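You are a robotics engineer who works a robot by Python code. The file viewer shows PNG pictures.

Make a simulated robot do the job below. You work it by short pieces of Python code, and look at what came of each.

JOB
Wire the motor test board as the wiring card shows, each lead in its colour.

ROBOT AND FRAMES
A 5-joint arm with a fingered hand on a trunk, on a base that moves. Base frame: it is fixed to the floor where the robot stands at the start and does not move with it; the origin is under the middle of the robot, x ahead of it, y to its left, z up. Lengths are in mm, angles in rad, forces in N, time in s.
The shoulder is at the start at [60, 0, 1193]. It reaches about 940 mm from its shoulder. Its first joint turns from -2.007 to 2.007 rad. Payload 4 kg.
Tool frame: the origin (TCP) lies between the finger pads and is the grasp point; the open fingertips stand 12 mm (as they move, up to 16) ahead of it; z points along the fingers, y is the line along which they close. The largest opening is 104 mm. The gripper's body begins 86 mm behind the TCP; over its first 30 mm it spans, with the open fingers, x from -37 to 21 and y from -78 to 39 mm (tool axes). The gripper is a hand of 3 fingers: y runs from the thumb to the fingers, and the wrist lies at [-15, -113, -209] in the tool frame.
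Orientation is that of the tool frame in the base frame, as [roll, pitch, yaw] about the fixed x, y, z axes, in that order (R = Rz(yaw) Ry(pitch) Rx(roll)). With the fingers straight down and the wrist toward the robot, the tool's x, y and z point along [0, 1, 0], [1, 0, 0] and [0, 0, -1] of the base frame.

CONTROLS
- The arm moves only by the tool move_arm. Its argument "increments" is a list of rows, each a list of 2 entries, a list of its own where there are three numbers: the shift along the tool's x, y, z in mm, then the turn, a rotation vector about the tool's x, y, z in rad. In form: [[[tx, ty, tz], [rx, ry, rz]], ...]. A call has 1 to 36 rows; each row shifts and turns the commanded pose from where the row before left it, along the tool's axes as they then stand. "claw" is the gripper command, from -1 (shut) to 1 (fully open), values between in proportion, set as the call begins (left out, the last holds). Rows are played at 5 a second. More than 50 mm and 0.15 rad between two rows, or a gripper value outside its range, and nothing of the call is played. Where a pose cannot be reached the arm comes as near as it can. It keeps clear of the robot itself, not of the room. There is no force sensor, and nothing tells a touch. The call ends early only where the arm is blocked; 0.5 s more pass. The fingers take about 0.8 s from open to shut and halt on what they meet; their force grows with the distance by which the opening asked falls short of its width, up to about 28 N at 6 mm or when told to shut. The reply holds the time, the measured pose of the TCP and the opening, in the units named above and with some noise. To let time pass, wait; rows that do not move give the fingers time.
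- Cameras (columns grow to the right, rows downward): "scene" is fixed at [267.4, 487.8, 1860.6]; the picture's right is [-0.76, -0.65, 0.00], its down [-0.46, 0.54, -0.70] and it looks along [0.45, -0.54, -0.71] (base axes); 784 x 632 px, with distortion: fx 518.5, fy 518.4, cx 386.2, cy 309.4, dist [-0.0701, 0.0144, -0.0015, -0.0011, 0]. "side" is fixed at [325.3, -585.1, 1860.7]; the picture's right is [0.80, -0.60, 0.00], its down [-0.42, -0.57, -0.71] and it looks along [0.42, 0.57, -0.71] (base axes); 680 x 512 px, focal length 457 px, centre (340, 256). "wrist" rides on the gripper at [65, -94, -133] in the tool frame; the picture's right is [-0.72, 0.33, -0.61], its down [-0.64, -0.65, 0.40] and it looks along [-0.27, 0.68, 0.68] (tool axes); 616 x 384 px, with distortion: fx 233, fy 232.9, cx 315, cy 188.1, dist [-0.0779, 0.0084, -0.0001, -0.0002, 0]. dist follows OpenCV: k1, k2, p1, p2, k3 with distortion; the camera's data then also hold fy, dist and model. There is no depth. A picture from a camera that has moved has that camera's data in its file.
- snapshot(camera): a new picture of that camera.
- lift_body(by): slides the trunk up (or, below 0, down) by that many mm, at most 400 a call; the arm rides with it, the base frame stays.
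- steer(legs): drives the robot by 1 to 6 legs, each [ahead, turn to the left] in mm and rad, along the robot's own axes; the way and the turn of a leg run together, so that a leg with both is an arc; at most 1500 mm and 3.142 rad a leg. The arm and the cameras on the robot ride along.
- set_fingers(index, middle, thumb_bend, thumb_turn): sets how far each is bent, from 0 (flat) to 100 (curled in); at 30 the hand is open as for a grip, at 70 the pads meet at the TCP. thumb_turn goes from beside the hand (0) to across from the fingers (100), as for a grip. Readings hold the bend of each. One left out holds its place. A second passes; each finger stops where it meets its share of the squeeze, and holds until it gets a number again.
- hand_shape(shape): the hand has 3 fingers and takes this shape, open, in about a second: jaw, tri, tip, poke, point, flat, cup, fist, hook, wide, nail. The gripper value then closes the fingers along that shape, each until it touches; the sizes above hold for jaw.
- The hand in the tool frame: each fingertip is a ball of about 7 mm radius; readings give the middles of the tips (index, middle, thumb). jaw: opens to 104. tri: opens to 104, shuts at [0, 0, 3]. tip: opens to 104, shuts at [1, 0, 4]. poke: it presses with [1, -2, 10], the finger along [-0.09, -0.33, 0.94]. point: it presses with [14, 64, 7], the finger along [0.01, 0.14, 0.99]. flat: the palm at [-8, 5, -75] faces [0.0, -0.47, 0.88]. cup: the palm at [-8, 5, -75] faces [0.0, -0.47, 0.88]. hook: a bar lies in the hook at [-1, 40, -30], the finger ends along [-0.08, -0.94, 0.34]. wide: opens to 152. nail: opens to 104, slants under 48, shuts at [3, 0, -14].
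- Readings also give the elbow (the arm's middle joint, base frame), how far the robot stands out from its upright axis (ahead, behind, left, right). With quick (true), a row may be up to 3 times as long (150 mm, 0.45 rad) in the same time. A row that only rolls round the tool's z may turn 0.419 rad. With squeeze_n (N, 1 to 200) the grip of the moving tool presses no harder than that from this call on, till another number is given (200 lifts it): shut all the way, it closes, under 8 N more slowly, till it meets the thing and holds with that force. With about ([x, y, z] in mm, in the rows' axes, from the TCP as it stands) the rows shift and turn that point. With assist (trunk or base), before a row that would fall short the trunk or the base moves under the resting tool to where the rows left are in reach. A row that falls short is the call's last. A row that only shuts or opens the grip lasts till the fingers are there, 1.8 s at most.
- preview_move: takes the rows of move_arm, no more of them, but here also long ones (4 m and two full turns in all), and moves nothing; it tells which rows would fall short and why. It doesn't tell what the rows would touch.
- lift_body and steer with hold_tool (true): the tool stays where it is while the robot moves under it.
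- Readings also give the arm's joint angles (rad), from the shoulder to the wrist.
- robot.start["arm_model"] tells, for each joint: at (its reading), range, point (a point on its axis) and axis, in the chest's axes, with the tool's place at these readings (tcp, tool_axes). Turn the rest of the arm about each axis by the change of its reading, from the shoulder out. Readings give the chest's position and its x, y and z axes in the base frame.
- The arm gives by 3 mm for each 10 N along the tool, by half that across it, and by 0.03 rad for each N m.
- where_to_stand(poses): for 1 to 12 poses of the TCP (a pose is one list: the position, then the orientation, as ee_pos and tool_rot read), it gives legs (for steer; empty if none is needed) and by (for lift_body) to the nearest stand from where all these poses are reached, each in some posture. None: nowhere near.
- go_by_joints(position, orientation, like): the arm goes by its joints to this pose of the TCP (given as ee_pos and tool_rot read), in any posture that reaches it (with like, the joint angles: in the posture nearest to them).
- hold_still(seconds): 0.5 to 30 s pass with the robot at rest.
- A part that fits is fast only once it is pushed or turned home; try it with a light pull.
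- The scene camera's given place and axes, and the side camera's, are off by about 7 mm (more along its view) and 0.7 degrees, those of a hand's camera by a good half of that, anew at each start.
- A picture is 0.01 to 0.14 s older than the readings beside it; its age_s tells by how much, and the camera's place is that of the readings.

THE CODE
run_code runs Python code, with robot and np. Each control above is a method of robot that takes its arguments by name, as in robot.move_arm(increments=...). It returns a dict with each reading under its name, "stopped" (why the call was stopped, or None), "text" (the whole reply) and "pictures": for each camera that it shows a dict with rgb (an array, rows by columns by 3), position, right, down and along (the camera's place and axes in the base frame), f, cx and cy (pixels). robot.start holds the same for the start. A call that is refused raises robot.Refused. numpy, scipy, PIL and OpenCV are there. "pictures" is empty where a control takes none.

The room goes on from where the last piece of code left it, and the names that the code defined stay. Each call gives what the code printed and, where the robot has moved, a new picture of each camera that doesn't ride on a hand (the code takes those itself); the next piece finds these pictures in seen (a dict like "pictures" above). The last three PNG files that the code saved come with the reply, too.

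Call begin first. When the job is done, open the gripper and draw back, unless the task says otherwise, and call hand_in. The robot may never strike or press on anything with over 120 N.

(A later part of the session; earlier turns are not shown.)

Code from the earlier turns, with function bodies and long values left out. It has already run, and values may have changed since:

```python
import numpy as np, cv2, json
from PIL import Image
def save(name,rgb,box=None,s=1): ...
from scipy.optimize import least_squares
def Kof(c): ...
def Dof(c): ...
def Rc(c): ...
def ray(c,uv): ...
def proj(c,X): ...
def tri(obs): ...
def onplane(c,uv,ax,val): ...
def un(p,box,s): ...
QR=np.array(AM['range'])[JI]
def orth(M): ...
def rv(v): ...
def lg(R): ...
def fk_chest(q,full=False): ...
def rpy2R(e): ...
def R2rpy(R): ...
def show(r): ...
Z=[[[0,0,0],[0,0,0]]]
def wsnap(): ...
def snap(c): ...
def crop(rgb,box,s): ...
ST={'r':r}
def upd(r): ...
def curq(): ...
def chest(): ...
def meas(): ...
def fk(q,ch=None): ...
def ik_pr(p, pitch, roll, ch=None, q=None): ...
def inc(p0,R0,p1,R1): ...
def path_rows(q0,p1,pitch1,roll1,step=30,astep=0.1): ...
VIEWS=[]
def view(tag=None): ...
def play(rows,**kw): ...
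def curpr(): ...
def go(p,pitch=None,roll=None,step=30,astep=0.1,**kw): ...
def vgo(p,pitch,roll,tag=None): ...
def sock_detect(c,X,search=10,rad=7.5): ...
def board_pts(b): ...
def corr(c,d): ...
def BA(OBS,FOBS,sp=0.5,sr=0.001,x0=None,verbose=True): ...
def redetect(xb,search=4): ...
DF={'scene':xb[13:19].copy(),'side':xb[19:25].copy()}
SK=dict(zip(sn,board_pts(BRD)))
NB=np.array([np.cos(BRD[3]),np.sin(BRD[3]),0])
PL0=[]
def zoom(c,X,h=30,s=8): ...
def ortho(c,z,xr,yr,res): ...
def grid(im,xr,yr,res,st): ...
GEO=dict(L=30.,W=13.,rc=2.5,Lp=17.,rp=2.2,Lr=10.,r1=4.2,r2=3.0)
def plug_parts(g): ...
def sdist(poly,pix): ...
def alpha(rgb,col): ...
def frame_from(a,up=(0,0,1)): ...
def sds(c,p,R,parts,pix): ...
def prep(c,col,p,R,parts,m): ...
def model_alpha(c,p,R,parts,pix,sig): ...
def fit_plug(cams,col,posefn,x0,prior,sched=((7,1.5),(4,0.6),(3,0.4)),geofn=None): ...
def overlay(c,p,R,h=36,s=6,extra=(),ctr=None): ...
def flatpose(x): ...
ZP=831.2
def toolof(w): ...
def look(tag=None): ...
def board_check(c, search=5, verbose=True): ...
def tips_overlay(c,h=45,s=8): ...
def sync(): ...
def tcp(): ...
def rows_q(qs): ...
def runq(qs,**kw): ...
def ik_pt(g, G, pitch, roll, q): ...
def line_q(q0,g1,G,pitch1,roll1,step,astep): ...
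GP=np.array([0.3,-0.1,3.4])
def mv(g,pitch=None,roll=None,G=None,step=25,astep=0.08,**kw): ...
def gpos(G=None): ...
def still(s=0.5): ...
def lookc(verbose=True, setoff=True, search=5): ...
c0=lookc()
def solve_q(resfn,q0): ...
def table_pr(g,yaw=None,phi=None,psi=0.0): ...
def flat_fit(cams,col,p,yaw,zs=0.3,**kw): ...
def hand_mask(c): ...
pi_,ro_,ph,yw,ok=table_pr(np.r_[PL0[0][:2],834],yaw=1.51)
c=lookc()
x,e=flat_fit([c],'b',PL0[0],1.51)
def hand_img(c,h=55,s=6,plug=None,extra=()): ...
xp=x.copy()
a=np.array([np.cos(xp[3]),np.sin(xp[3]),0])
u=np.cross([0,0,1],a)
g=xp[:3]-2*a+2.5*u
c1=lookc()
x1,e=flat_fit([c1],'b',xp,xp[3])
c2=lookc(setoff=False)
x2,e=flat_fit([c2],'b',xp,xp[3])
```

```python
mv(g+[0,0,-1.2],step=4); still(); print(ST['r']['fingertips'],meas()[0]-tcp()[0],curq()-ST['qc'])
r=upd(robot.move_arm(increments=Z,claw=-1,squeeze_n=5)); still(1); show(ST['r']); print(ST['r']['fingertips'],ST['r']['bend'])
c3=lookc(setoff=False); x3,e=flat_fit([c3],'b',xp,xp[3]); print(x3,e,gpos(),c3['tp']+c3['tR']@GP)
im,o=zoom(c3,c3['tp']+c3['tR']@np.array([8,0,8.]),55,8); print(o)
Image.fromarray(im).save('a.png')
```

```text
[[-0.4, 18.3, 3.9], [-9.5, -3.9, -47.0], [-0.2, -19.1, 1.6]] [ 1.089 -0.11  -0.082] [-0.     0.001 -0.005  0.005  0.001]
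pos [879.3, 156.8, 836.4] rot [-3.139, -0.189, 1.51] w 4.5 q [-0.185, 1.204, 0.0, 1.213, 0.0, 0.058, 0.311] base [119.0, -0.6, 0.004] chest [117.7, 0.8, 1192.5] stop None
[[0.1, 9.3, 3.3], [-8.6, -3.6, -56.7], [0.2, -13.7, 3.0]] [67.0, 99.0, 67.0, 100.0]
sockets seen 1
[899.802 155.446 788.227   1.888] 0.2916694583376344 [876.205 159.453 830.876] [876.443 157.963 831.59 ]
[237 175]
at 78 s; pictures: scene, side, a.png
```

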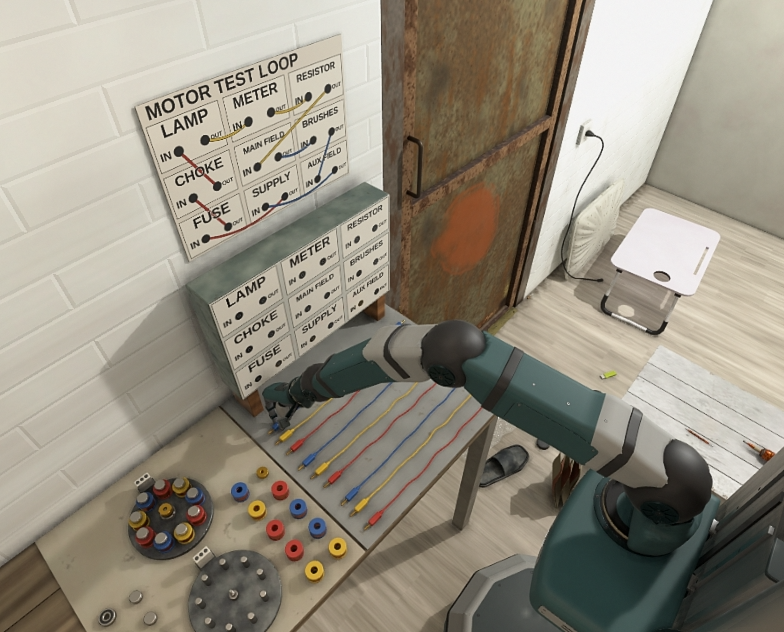

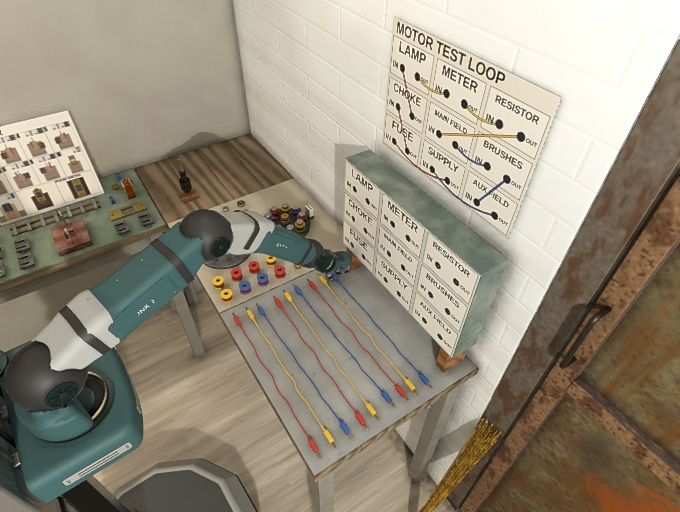

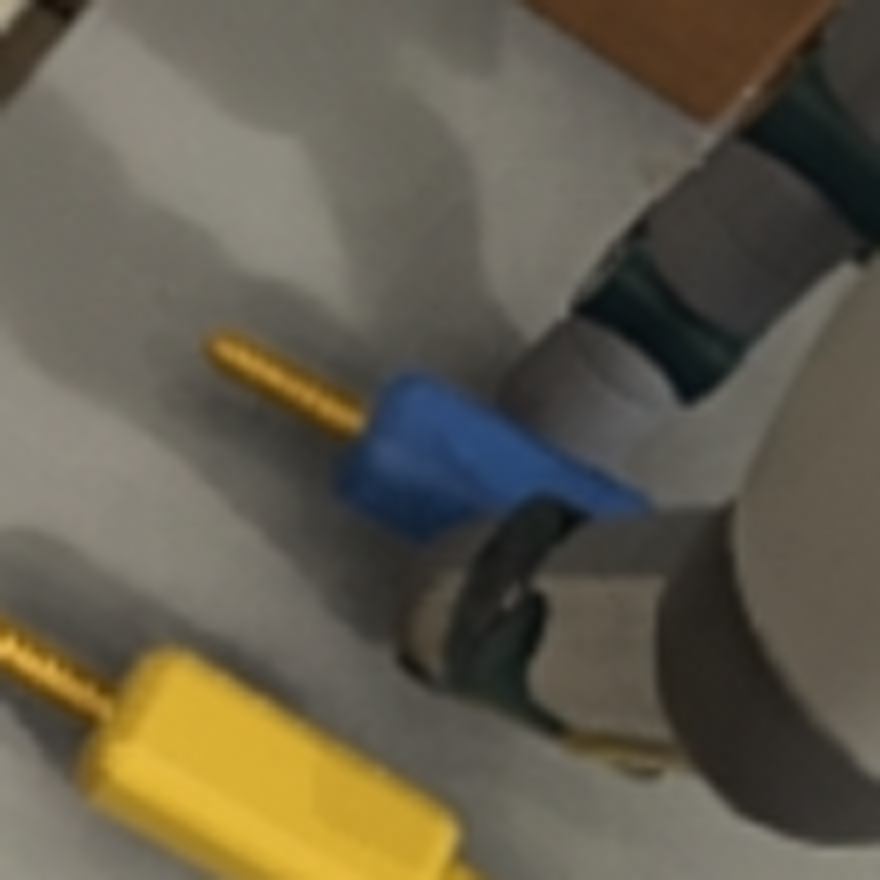

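```python
TH_POLY=(np.array([(395,650),(400,590),(430,540),(490,515),(545,490),(590,510),(730,500),(760,410),(820,310),(880,240),(1300,-100),(1900,900),(880,900),(700,800),(560,750)])+0.5)/8-0.5+[237,175]
TH_REF=proj(c3,c3['tp']+c3['tR']@np.array([0.2,-13.7,3.0]))
def addmask(c):
    t=np.array(c['r']['fingertips'][2]); d=proj(c,c['tp']+c['tR']@t)-TH_REF
    pl=TH_POLY.copy(); pl[:6]+=d; pl[6:9]+=0.8*d; pl[-3:]+=d
    m=np.zeros((384*4,616*4),np.uint8); cv2.fillPoly(m,[np.round((pl+0.5)*4-0.5).astype(np.int32)],1)
    m=cv2.dilate(m,cv2.getStructuringElement(cv2.MORPH_ELLIPSE,(11,11))); c['mask']=m[2::4,2::4]>0; return c
def inhand_pose(x):
    # x: centre in tool (3), phi (from tool x to z), skew (toward tool y), roll about the axis
    a=np.array([np.cos(x[3])*np.cos(x[4]),np.sin(x[4]),np.sin(x[3])*np.cos(x[4])])
    u=np.array([0,1.,0])-a*a[1]; u/=np.linalg.norm(u); R=np.c_[a,u,np.cross(a,u)]@rv([x[5],0,0]); return np.array(x[:3]),R
def fit_inhand(c,col,phi,x0=None,ymid=None):
    addmask(c); ft=np.array(c['r']['fingertips']); mid=(ft[0]+ft[2])/2; mid[1]+=0.5
    if ymid is not None: mid[1]=ymid
    a=np.array([np.cos(phi),0,np.sin(phi)]); n=np.array([-np.sin(phi),0,np.cos(phi)])
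    if x0 is None: x0=np.r_[mid+2*a+1.5*n,phi,0,0]
    x0=np.array(x0,float); x0[1]=mid[1]
    def pf(x):
        p,R=inhand_pose(x); return c['tp']+c['tR']@p,c['tR']@R
    x,e,sd_=fit_plug([c],col,pf,x0,[4,0.12,4,0.2,0.02,0.05])
    p,R=inhand_pose(x); tip=p+R[:,0]*(GEO['L']/2+GEO['Lp'])
    print('inhand centre',x[:3],'phi,skew,roll',np.degrees(x[3:]),'tip',tip,'err',round(e,3),'mid',mid)
    return dict(x=x,p=p,R=R,a=R[:,0],tip=tip,world=pf(x),e=e)
h3=fit_inhand(c3,'b',np.radians(11))
g=gpos(); 
def swing(g,phi1,n=8,dz=0,**kw):
    R=tcp()[1]; ph0=np.arctan2(R[2,0],-R[2,2]); qs=[];q=ST['qc']
    n=max(n,int(abs(phi1-ph0)/0.04))
    for i in range(1,n+1):
        gg=g+[0,0,dz*min(1,3*i/n)]
        pi_,ro_,ph,yw,ok=table_pr(gg,phi=ph0+(phi1-ph0)*i/n); q,ok2=ik_pt(gg,GP,pi_,ro_,q)
        if not(ok and ok2): raise Exception('swing unreachable')
        qs.append(q)
    return runq(qs,**kw)
swing(g,np.radians(45),dz=1.5); still(); show(ST['r']); print(ST['r']['fingertips'])
c4=lookc(); h4=fit_inhand(c4,'b',np.radians(40)); print(h4['world'][0],h4['world'][1][:,0],gpos())
Image.fromarray(np.hstack([hand_img(c3,plug=h3['world']),hand_img(c4,plug=h4['world'])])).save('a.png')
save('b.png',np.hstack([crop(snap('scene')['rgb'],(240,360,340,450),6),crop(snap('side')['rgb'],(280,215,380,305),6)]))
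```

```text
inhand centre [ 1.272 -1.799  6.82 ] phi,skew,roll [17.945 -0.328  1.03 ] tip [29.812 -1.97  16.063] err 0.119 mid [ 0.15 -1.7   3.15]
pos [875.1, 155.3, 838.2] rot [-3.141, -0.785, 0.982] w 4.1 q [-0.166, 1.213, 0.0, 1.47, 0.0, -0.513, 1.028] base [119.0, -0.6, 0.004] chest [117.8, 0.8, 1192.5] stop None
[[0.6, 8.7, 5.2], [-8.7, -2.3, -56.7], [0.1, -13.0, 3.3]]
sockets 4 shift [-0.021  1.229  1.049] rot mrad [-0.219 -0.249  0.904] rms 0.016 before 1.652
inhand centre [ 0.418 -1.673  7.092] phi,skew,roll [ 24.029 -10.05    1.691] tip [27.398 -6.908 19.12 ] err 0.105 mid [ 0.35 -1.65  4.25]
[875.525 161.852 833.253] [0.362 0.863 0.353] [875.341 158.738 835.78 ]
at 82 s; pictures: scene, side, a.png, b.png
```

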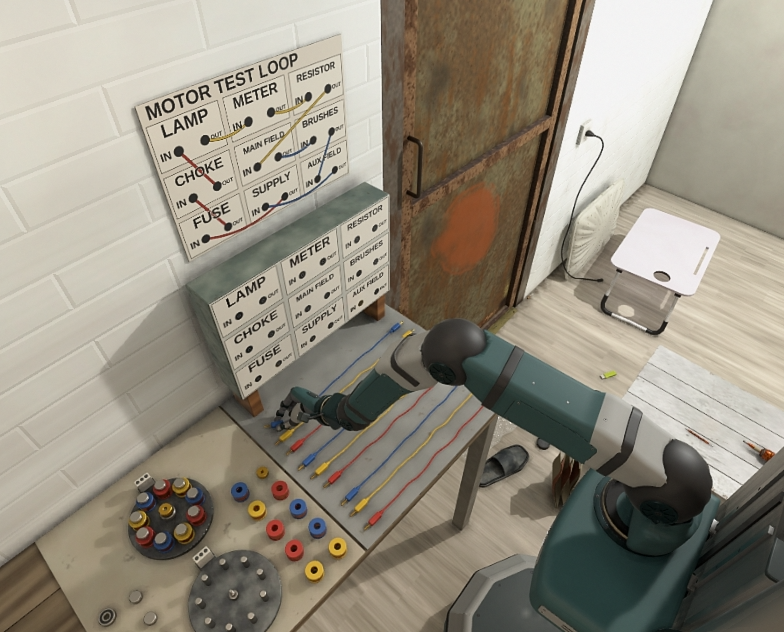

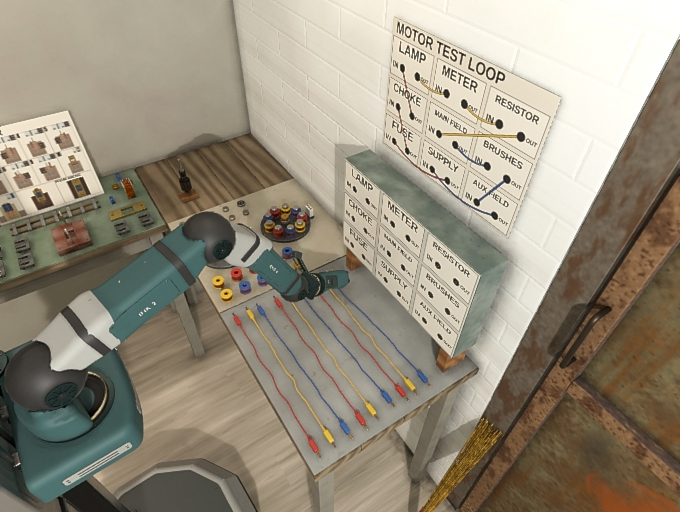

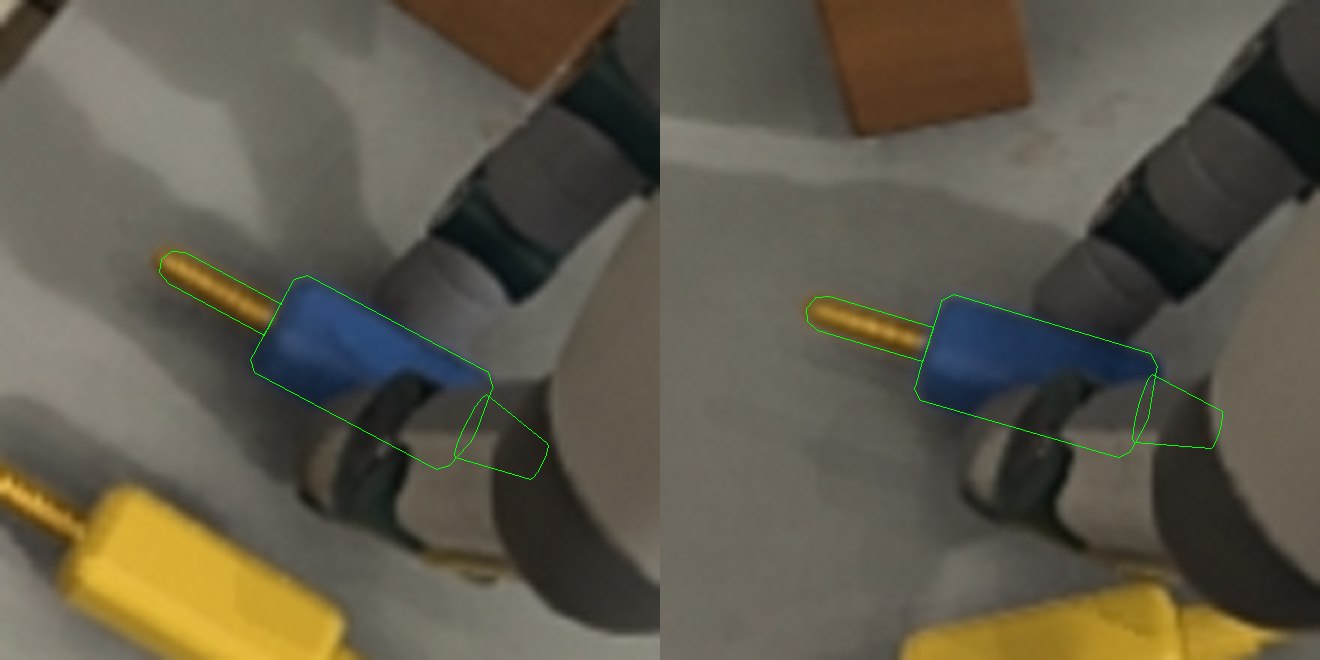

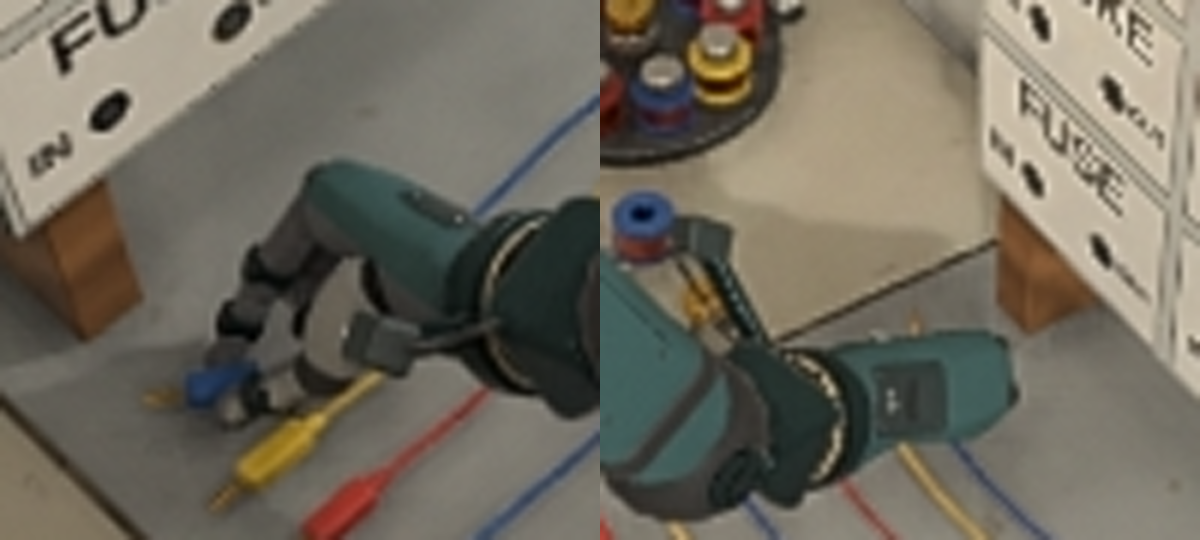

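```python
def fsnap(n): return corr(snap(n),DF[n])
def freepose(x): 
    return np.array(x[:3]),frame_from([np.cos(x[3])*np.cos(x[4]),np.sin(x[3])*np.cos(x[4]),np.sin(x[4])])@rv([x[5],0,0])
sc4=fsnap('scene')
x,e,sd_=fit_plug([c4,sc4],'b',freepose,np.r_[h4['world'][0],1.1,0.3,0],[3,3,3,.3,.3,.05]); print(x[:3],np.degrees(x[3:]),e,sd_)
i1=overlay(sc4,*freepose(x),h=20,s=12)
r=upd(robot.move_arm(increments=Z*2,claw=-0.66)); still(); show(ST['r']); print(ST['r']['fingertips'])
c5=addmask(lookc(setoff=False)); sc5=fsnap('scene')
x5,e=flat_fit([c5],'b',x,1.2,zs=0.05); print(x5,np.degrees(x5[3]),e,gpos())
Image.fromarray(np.hstack([i1,hand_img(c5,h=40,plug=flatpose(x5)),overlay(sc5,*flatpose(x5),h=20,s=12)])).save('a.png')
```

```text
[874.902 161.664 833.92 ] [69.056 23.086  1.552] 0.1733231157088167 [0.598 0.098 0.698 0.025 0.031 0.053]
pos [874.6, 154.8, 837.1] rot [-3.141, -0.785, 0.982] w 18.3 q [-0.166, 1.215, 0.0, 1.47, 0.0, -0.513, 1.03] base [119.0, -0.6, 0.004] chest [117.9, 0.8, 1192.5] stop None
[[0.8, 15.5, 4.2], [-7.7, -4.0, -46.8], [0.0, -17.4, 2.9]]
sockets 4 shift [-0.045  1.169  1.054] rot mrad [-0.238 -0.248  0.946] rms 0.011 before 1.625
[873.071 162.29  831.202   1.249] 71.5664377642152 0.11587809299451926 [875.385 158.662 835.628]
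at 84 s; pictures: scene, side, a.png
```

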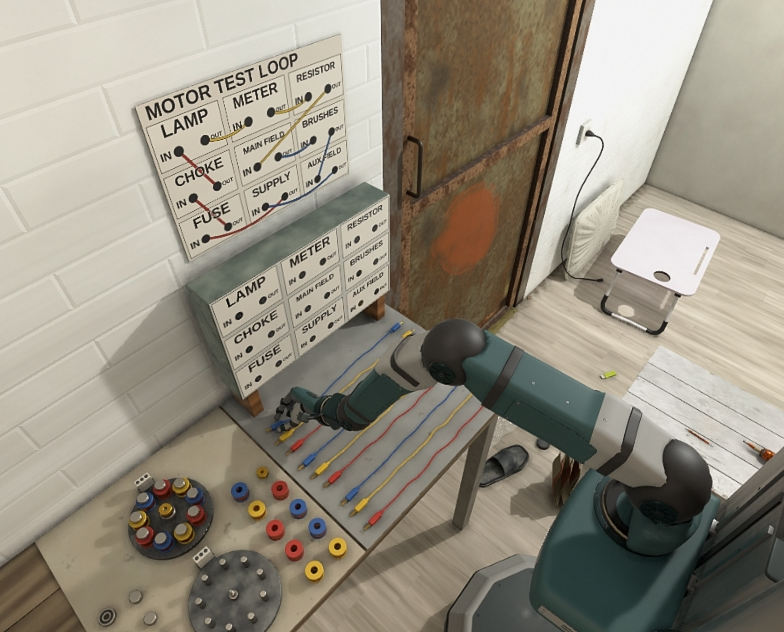

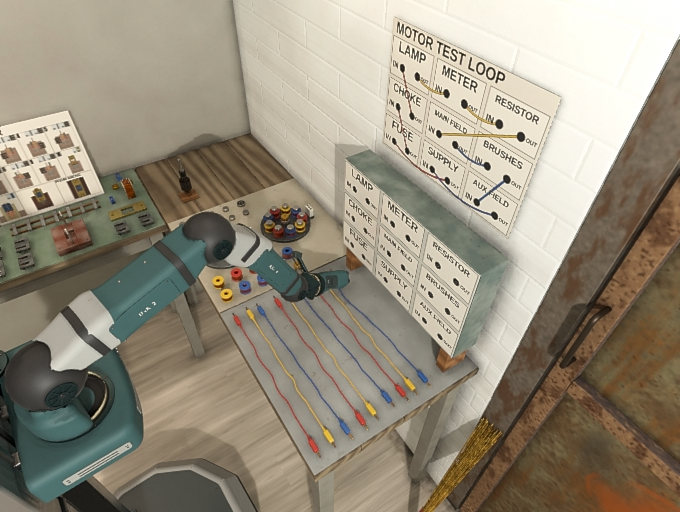

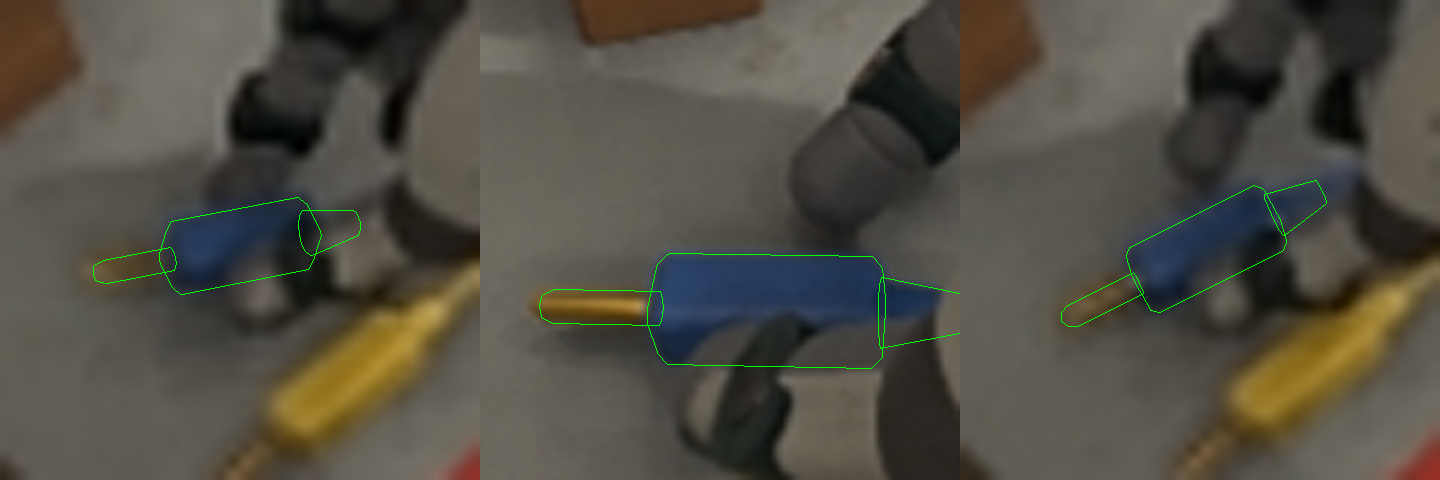

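```python
a=np.array([np.cos(x5[3]),np.sin(x5[3]),0]); g=x5[:3]-1.5*a; g[2]=833.3
mv(g,step=3); still(); print(ST['r']['fingertips'])
r=upd(robot.move_arm(increments=Z,claw=-1,squeeze_n=7)); r=upd(robot.move_arm(increments=Z*3,claw=-1,squeeze_n=200)); still(); show(ST['r']); print(ST['r']['fingertips'])
c6=lookc(); h6=fit_inhand(c6,'b',np.radians(45)); print(h6['world'][0],h6['world'][1][:,0],gpos())
mv(gpos()+[-10,-10,30],step=6); still(); show(ST['r']); print(ST['r']['fingertips'])
c7=lookc(); h7=fit_inhand(c7,'b',np.radians(45)); print(h7['world'][0],h7['world'][1][:,0],gpos()); sc7=fsnap('scene')
Image.fromarray(np.hstack([hand_img(c6,h=40,plug=h6['world']),hand_img(c7,h=40,plug=h7['world']),overlay(sc7,*h7['world'],h=20,s=12)])).save('a.png')
```

```text
[[0.8, 15.5, 4.2], [-7.7, -4.0, -46.8], [1.5, -15.8, 3.1]]
pos [873.4, 157.7, 834.8] rot [3.138, -0.788, 0.988] w 12.2 q [-0.171, 1.22, 0.0, 1.471, 0.0, -0.52, 1.031] base [119.0, -0.6, 0.004] chest [117.9, 0.8, 1192.5] stop None
[[1.2, 11.1, 2.7], [-7.7, -1.7, -57.4], [0.5, -11.1, 2.5]]
sockets 4 shift [-0.005  0.771  0.644] rot mrad [ 0.416 -0.206 -0.725] rms 0.017 before 0.843
inhand centre [-1.058  0.47   6.181] phi,skew,roll [ 41.346 -12.389   1.313] tip [20.94  -5.966 25.537] err 0.135 mid [0.85 0.5  2.6 ]
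[874.275 161.599 829.696] [0.358 0.932 0.064] [873.238 161.064 832.614]
pos [861.9, 148.8, 864.7] rot [3.137, -0.785, 0.98] w 12.2 q [-0.159, 1.122, 0.0, 1.576, 0.0, -0.529, 1.025] base [119.0, -0.6, 0.004] chest [117.9, 0.8, 1192.5] stop None
[[1.2, 11.1, 2.7], [-7.7, -1.7, -57.4], [0.5, -11.1, 2.5]]
sockets 4 shift [0.196 1.177 0.793] rot mrad [ 0.579 -0.282  0.546] rms 0.019 before 1.275
inhand centre [-1.236  0.518  6.702] phi,skew,roll [46.261 -8.209  1.923] tip [19.293 -3.766 28.154] err 0.145 mid [0.85 0.5  2.6 ]
[864.348 151.751 859.138] [ 0.433  0.901 -0.024] [863.132 151.073 862.561]
at 90 s; pictures: scene, side, a.png
```

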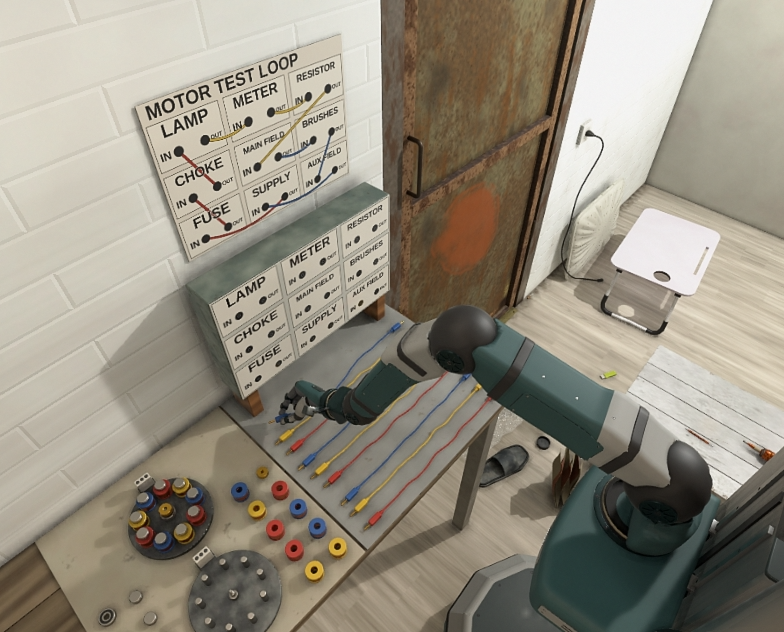

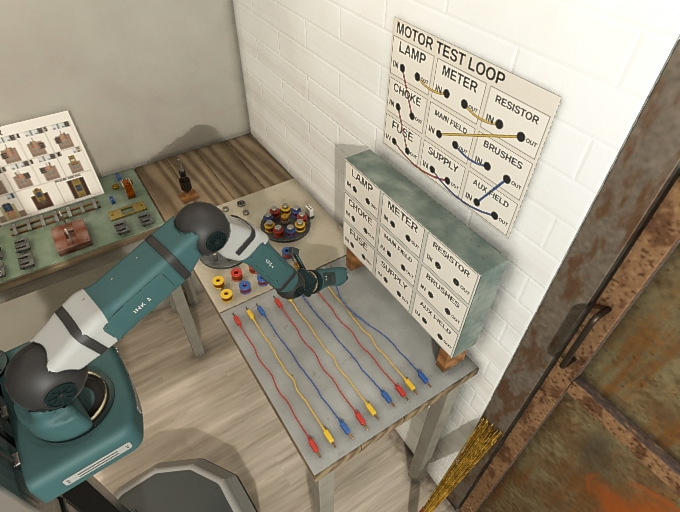

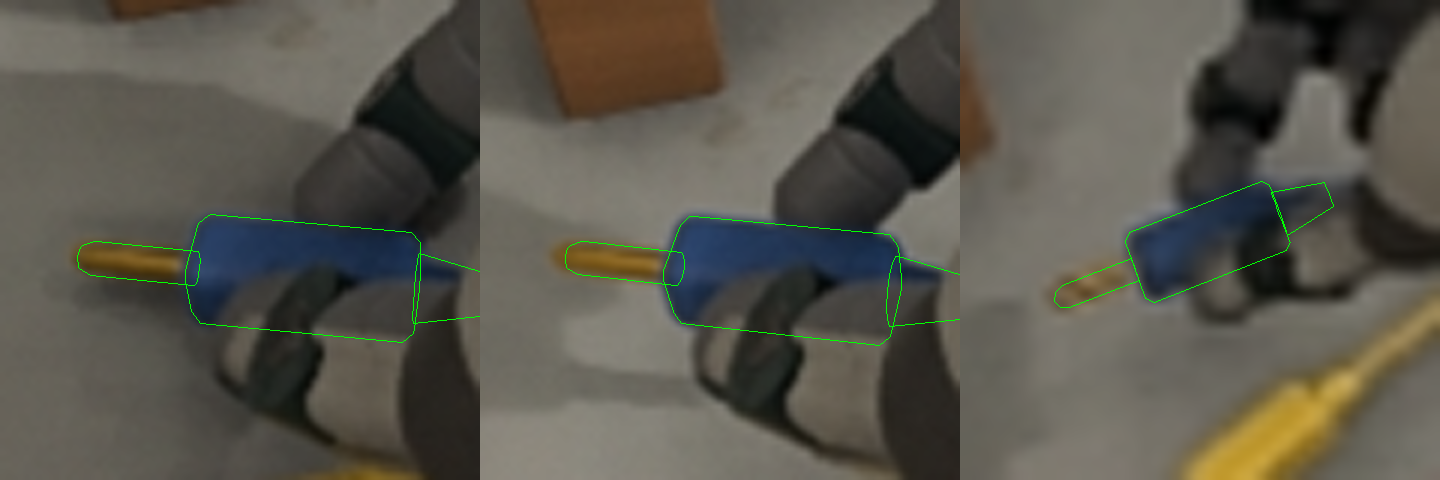

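```python
def to_tool(c,p,R):
    pt=c['tR'].T@(p-c['tp']); Rt=c['tR'].T@R; a=Rt[:,0]
    return dict(p=pt,R=Rt,a=a,tip=pt+a*(GEO['L']/2+GEO['Lp']),world=(p,R),phi=np.arctan2(a[2],a[0]),skew=np.arcsin(a[1]))
def prh(h,s=''): print(s,'centre',h['p'],'phi %.1f skew %.1f'%(np.degrees(h['phi']),np.degrees(h['skew'])),'tip',h['tip'])
x6,e=flat_fit([c6],'b',h6['world'][0],1.2,zs=0.02); H6=to_tool(c6,*flatpose(x6)); prh(H6,'flat %.3f'%e)
def refit(c,col,H,pri=(2,0.15,2,0.15,0.15,0.05),ymid=None,others=(),sched=((4,0.8),(3,0.4))):
    addmask(c)
    def pt(x): return H['p']+x[:3],rv([0,-x[3],0])@rv(np.cross(H['a'],[0,1,0])/np.linalg.norm(np.cross(H['a'],[0,1,0]))*x[4])@H['R']@rv([x[5],0,0])
    def pf(x):
        p,R=pt(x); return c['tp']+c['tR']@p,c['tR']@R
    x,e,sd_=fit_plug([c]+list(others),col,pf,np.zeros(6),pri,sched=sched); h=to_tool(c,*pf(x)); h['e']=e; h['sd']=sd_; return h
for c in (c6,c7):
    h=refit(c,'b',H6); prh(h,'free %.3f'%h['e']); print(h['sd'])
h=refit(c7,'b',H6,others=[sc7]); prh(h,'2cam %.3f'%h['e'])
al=np.dstack([alpha(c7['rgb'],'b'),alpha(c7['rgb'],'p'),c7['mask']*0.5]); cc=dict(c7,rgb=(al*255).astype(np.uint8))
W7=(c7['tp']+c7['tR']@H6['p'],c7['tR']@H6['R'])
Image.fromarray(np.hstack([hand_img(c6,h=40,plug=H6['world']),hand_img(c7,h=40,plug=W7),hand_img(cc,h=40,plug=W7)])).save('a.png')
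```

```text
flat 0.138 centre [-0.37  -0.581  4.738] phi 45.1 skew -9.7 tip [20.494 -5.645 25.692]
free 0.132 centre [-0.5   -0.564  4.613] phi 41.3 skew -12.2 tip [21.526 -6.918 23.965]
[0.119 0.148 0.251 0.021 0.014 0.045]
free 0.150 centre [-0.834 -0.463  5.079] phi 41.1 skew -11.5 tip [21.32  -6.45  24.402]
[0.148 0.206 0.337 0.022 0.015 0.046]
2cam 0.200 centre [-0.409 -0.436  4.267] phi 39.5 skew -13.9 tip [22.051 -7.617 22.813]
at 90 s; pictures: a.png
```

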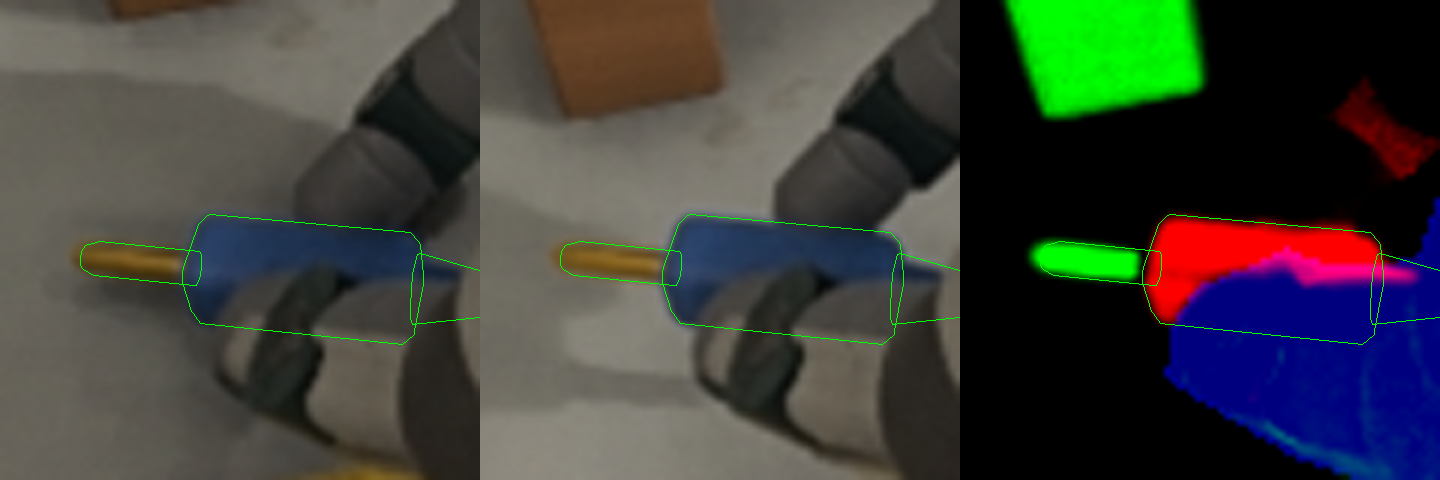

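```python
mv((840,90,1000),step=20); mv((840,-20,1130),step=20); still()
s1=snap('side')['rgb']
mv((843,-130,1200),step=15); mv((845,-190,1240),step=12); mv((845,-200,1300),step=10); still(2)
c8=lookc(); h=refit(c8,'b',H6); prh(h,'free %.3f'%h['e']); show(ST['r'])
save('a.png',np.hstack([crop(s1,(290,150,520,440),2.5),crop(snap('side')['rgb'],(290,150,520,440),2.5)]))
Image.fromarray(hand_img(c8,h=40,plug=h['world'])).save('b.png')
```

```text
sockets 7 shift [0.763 0.563 0.01 ] rot mrad [-0.281  1.442 -1.909] rms 0.031 before 0.131
free 0.168 centre [-0.376 -0.508  5.269] phi 38.3 skew -8.0 tip [22.921 -4.697 23.7  ]
pos [844.7, -203.2, 1302.4] rot [3.14, -0.783, 0.47] w 11.0 q [0.351, 0.353, 0.0, 1.489, 0.0, 0.328, 1.025] base [119.0, -0.6, 0.004] chest [117.9, 0.7, 1192.5] stop None
at 106 s; pictures: scene, side, a.png, b.png
```

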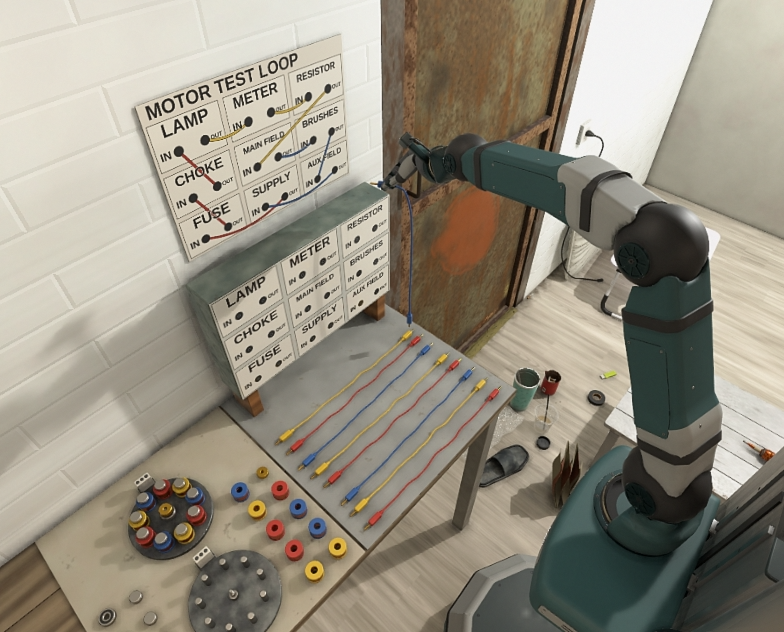

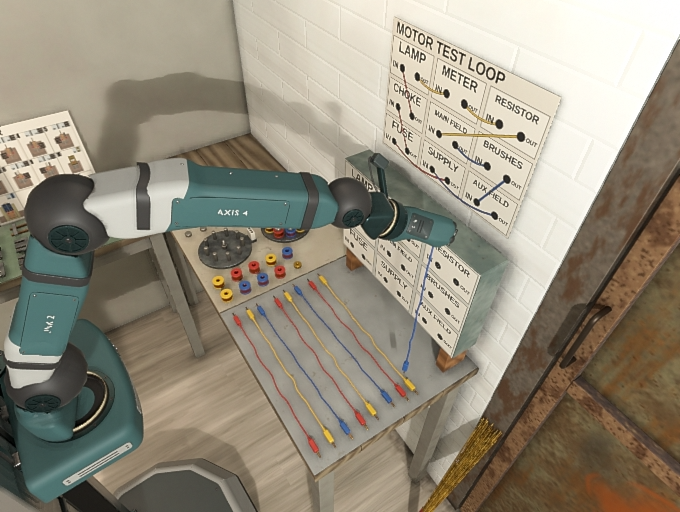

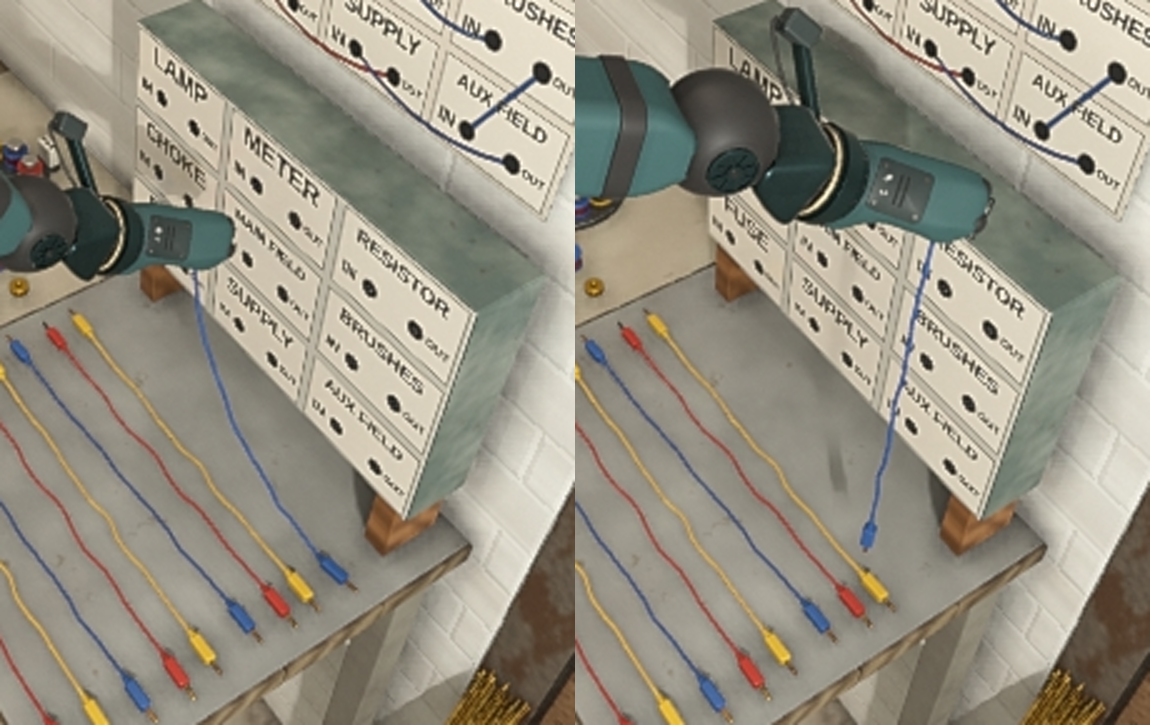

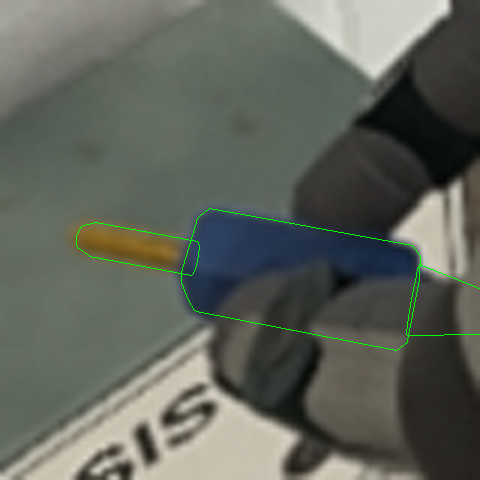

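```python
H=h
for i in range(4):
    still(3); c=lookc(False); sc=fsnap('scene'); H=refit(c,'b',H); prh(H,'t %.0f %.3f'%(ST['r']['t'],H['e'])); print('   px',proj(c,c['tp']+c['tR']@H['tip']),ST['r']['fingertips'],ST['r']['width'])
sd=fsnap('side')
def blobs(c,col,minA=12):
    a=alpha(c['rgb'],col); m=cv2.morphologyEx((a>0.5).astype(np.uint8),cv2.MORPH_OPEN,np.ones((4,4),np.uint8))
    n,l,st,ce=cv2.connectedComponentsWithStats(m); return [ce[i]-0.5 for i in range(1,n) if st[i,4]>=minA]
print(tri([(sc,(409,319)),(sd,(405,365))]))
Image.fromarray(np.hstack([hand_img(c,h=40,plug=H['world']),overlay(sc,*H['world'],h=20,s=12)])).save('b.png')
```

```text
t 111 0.161 centre [-0.282 -0.441  5.381] phi 38.1 skew -8.1 tip [23.09  -4.682 23.704]
   px [264.054 228.703] [[1.2, 11.1, 2.7], [-7.7, -1.7, -57.4], [0.7, -10.9, 2.0]] 11.0
t 114 0.160 centre [-0.285 -0.38   5.405] phi 38.1 skew -8.2 tip [23.083 -4.675 23.722]
   px [264.056 228.708] [[1.2, 11.1, 2.7], [-7.7, -1.7, -57.4], [0.7, -10.9, 2.0]] 11.0
t 117 0.160 centre [-0.323 -0.315  5.454] phi 38.0 skew -8.4 tip [23.082 -4.679 23.707]
   px [264.063 228.708] [[1.2, 11.1, 2.7], [-7.7, -1.7, -57.4], [0.7, -10.9, 2.0]] 11.0
t 120 0.160 centre [-0.357 -0.258  5.573] phi 37.7 skew -8.5 tip [23.11  -4.678 23.732]
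   px [264.02  228.694] [[1.2, 11.1, 2.7], [-7.7, -1.7, -57.4], [0.7, -10.9, 2.0]] 11.0
(array([ 796.745, -228.794,  917.388]), [0.54, 0.57])
at 120 s; pictures: scene, side, b.png
```

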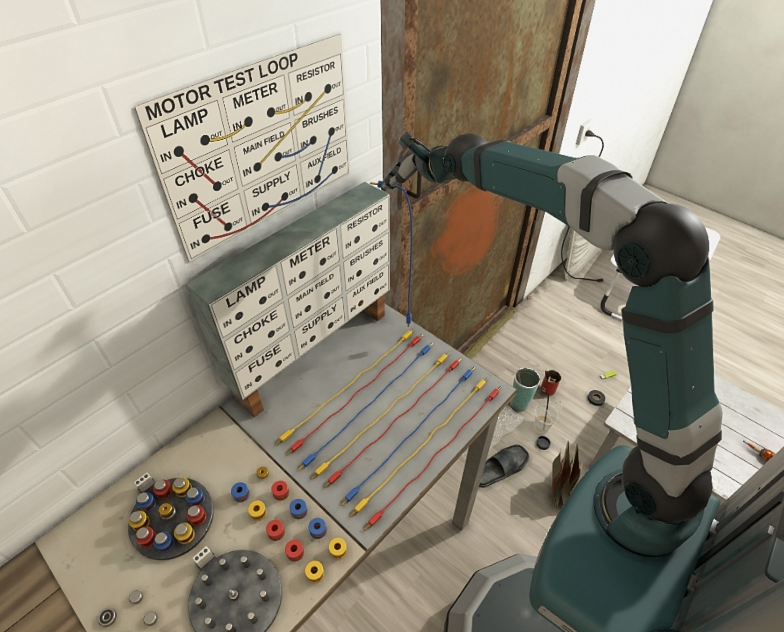

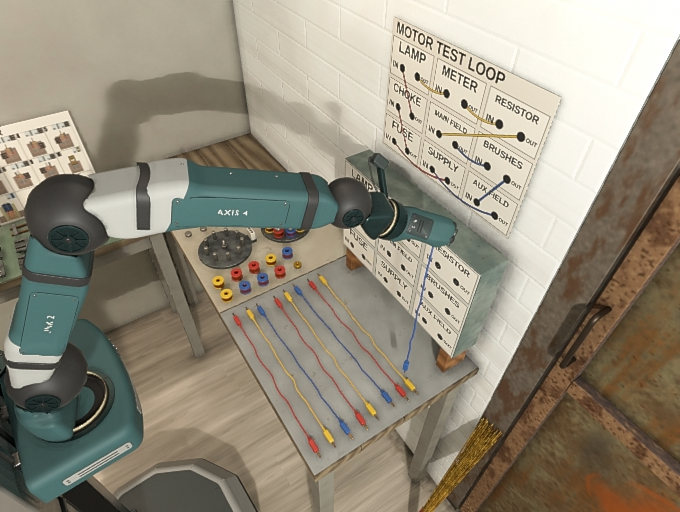

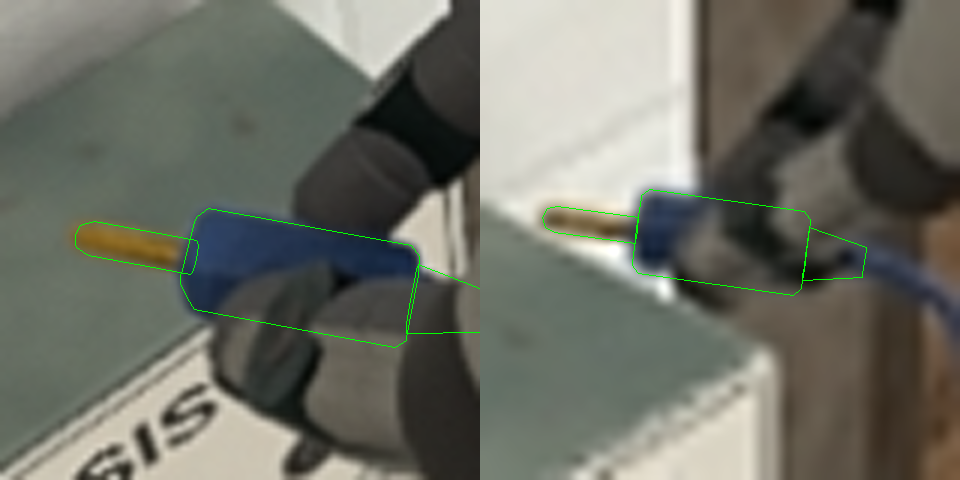

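```python
def find_dangle(col,guess):
    sc=fsnap('scene'); sd=fsnap('side'); ob=[]
    for c in (sc,sd):
        bs=blobs(c,col); uv=proj(c,guess)
        if bs:
            b=min(bs,key=lambda b:np.linalg.norm(b-uv))
            if np.linalg.norm(b-uv)<22: ob.append((c,b))
    if len(ob)==2: return tri(ob)
    if len(ob)==1: return onplane(ob[0][0],ob[0][1],2,guess[2]),None
    return None,None
def dangle_guess():
    p,R=tcp(); a=R@H['a']; a[2]=0; a/=np.linalg.norm(a); return gpos()-56*a-[0,0,383]
print(find_dangle('b',dangle_guess()),dangle_guess())
mv((868,115,1290),2.42,0.5,step=12,astep=0.04); still(3)
print(find_dangle('b',dangle_guess()),dangle_guess())
```

```text
(array([ 797.967, -231.454,  918.873]), [0.15, 0.16]) [ 800.21  -233.104  915.994]
(array([855.924,  56.83 , 923.463]), [0.24, 0.2]) [861.207  59.523 906.989]
at 130 s; pictures: scene, side
```

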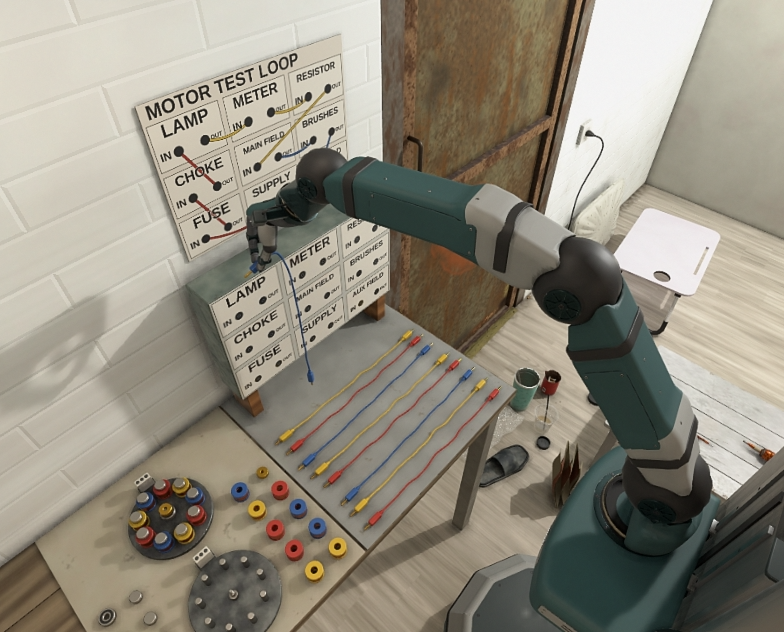

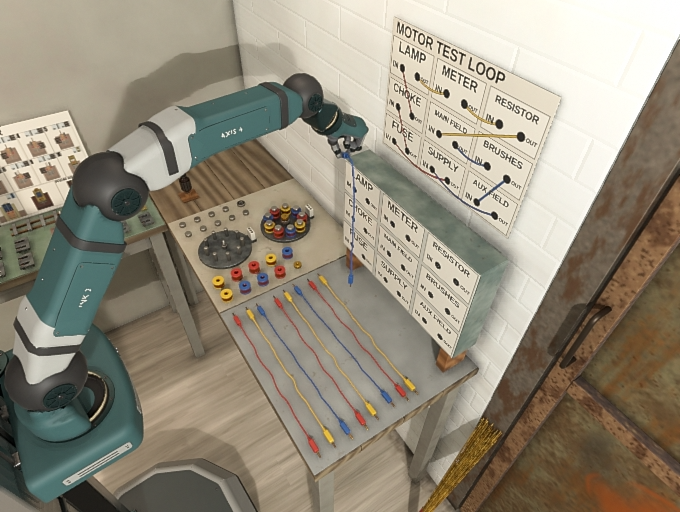

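```python
mv((891,118,1250),step=6); still(1.5); d,_=find_dangle('b',gpos()+[-12,-58,-367]); print(d)
g=gpos()+[0,0,825.7+30-d[2]]; mv(g,step=5)
dd=np.array([np.cos(np.radians(-125)),np.sin(np.radians(-125)),0])
mv(g+dd*40+[0,0,-12],step=8); mv(g+dd*90+[0,0,-50],step=8); s1=snap('side')['rgb']
mv(g+dd*150+[0,0,-120],step=10); still(1)
save('a.png',np.hstack([crop(s1,(290,170,480,400),3),crop(snap('side')['rgb'],(290,170,480,400),3)]))
```

```text
[877.26   62.199 881.521]
at 144 s; pictures: scene, side, a.png
```

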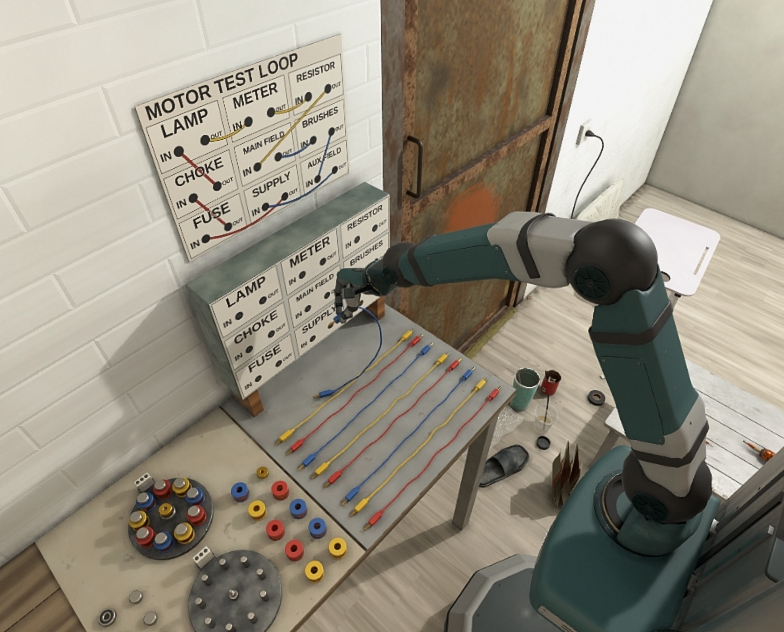

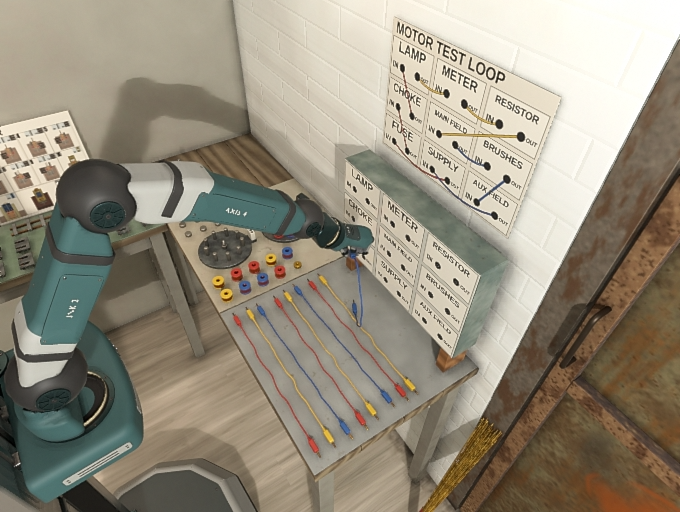

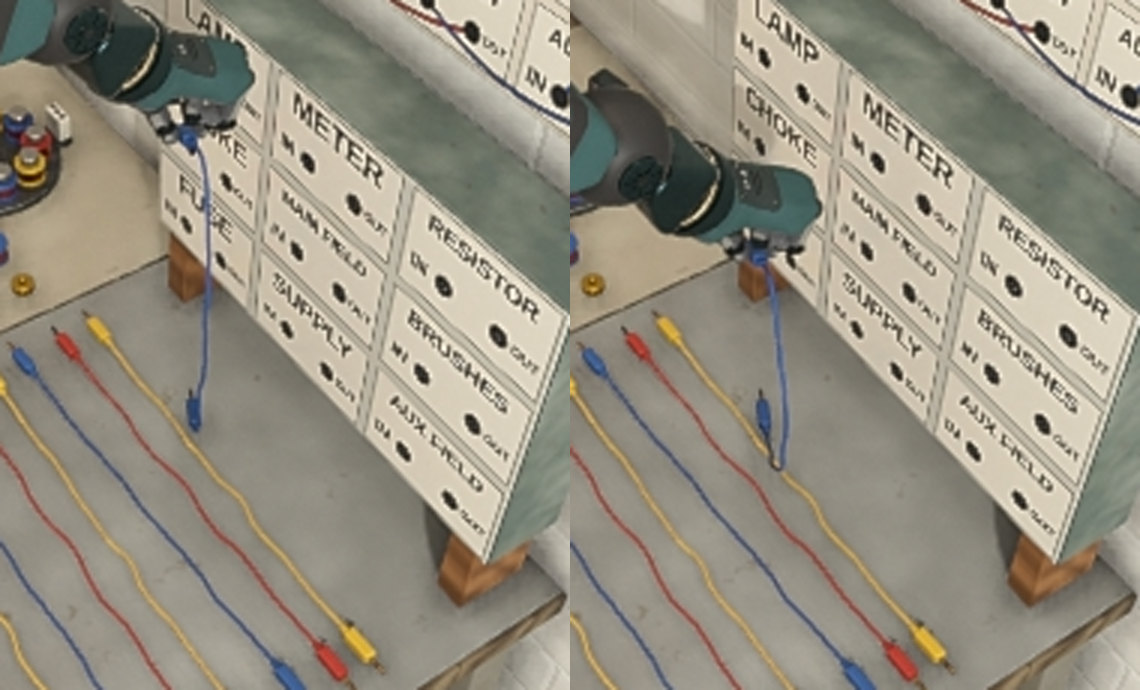

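```python
EY=np.cross([0,0,1],NB); EZ=np.array([0,0,1.]); BF=np.c_[NB,EY,EZ]
def ins_pr(H,X,adir=None):
    adir=NB if adir is None else adir
    def f(p,R): return np.r_[p+ST['off']+R@H['tip']-X,200*(R@H['a']-adir)]
    q0,_=ik_pr(X,2.5,1.6); q,ok=solve_q(f,q0); return q[1:4].sum(),q[4],ok
def tip_now(c,H,s): return BF.T@(c['tp']+c['tR']@H['tip']-SK[s]),np.degrees(BF.T@(c['tR']@H['a']))[1:]
s='AUX_OUT'
pi_,ro_,ok=ins_pr(H,SK[s]-25*NB); print(pi_,ro_,ok)
mv(SK[s]-75*NB+[0,20,50],pi_,ro_,G=H['tip'],step=15,astep=0.06); mv(SK[s]-25*NB,pi_,ro_,G=H['tip'],step=10); still(1)
c=lookc(); H=refit(c,'b',H); prh(H,'%.3f'%H['e']); print(tip_now(c,H,s))
save('a.png',c['rgb'],None,2); Image.fromarray(hand_img(c,plug=H['world'],extra=[SK[s]])).save('b.png')
```

```text
2.713259943477139 1.7784104126521516 True
sockets 3 shift [-1.007 -0.337 -0.741] rot mrad [ 0.705 -1.183 -0.263] rms 0.029 before 1.657
0.148 centre [ 0.11  -0.206  5.489] phi 39.7 skew -5.2 tip [23.111 -2.941 24.555]
(array([-25.611,   0.42 ,  -2.171]), array([-1.398, -3.36 ]))
at 154 s; pictures: scene, side, a.png, b.png
```

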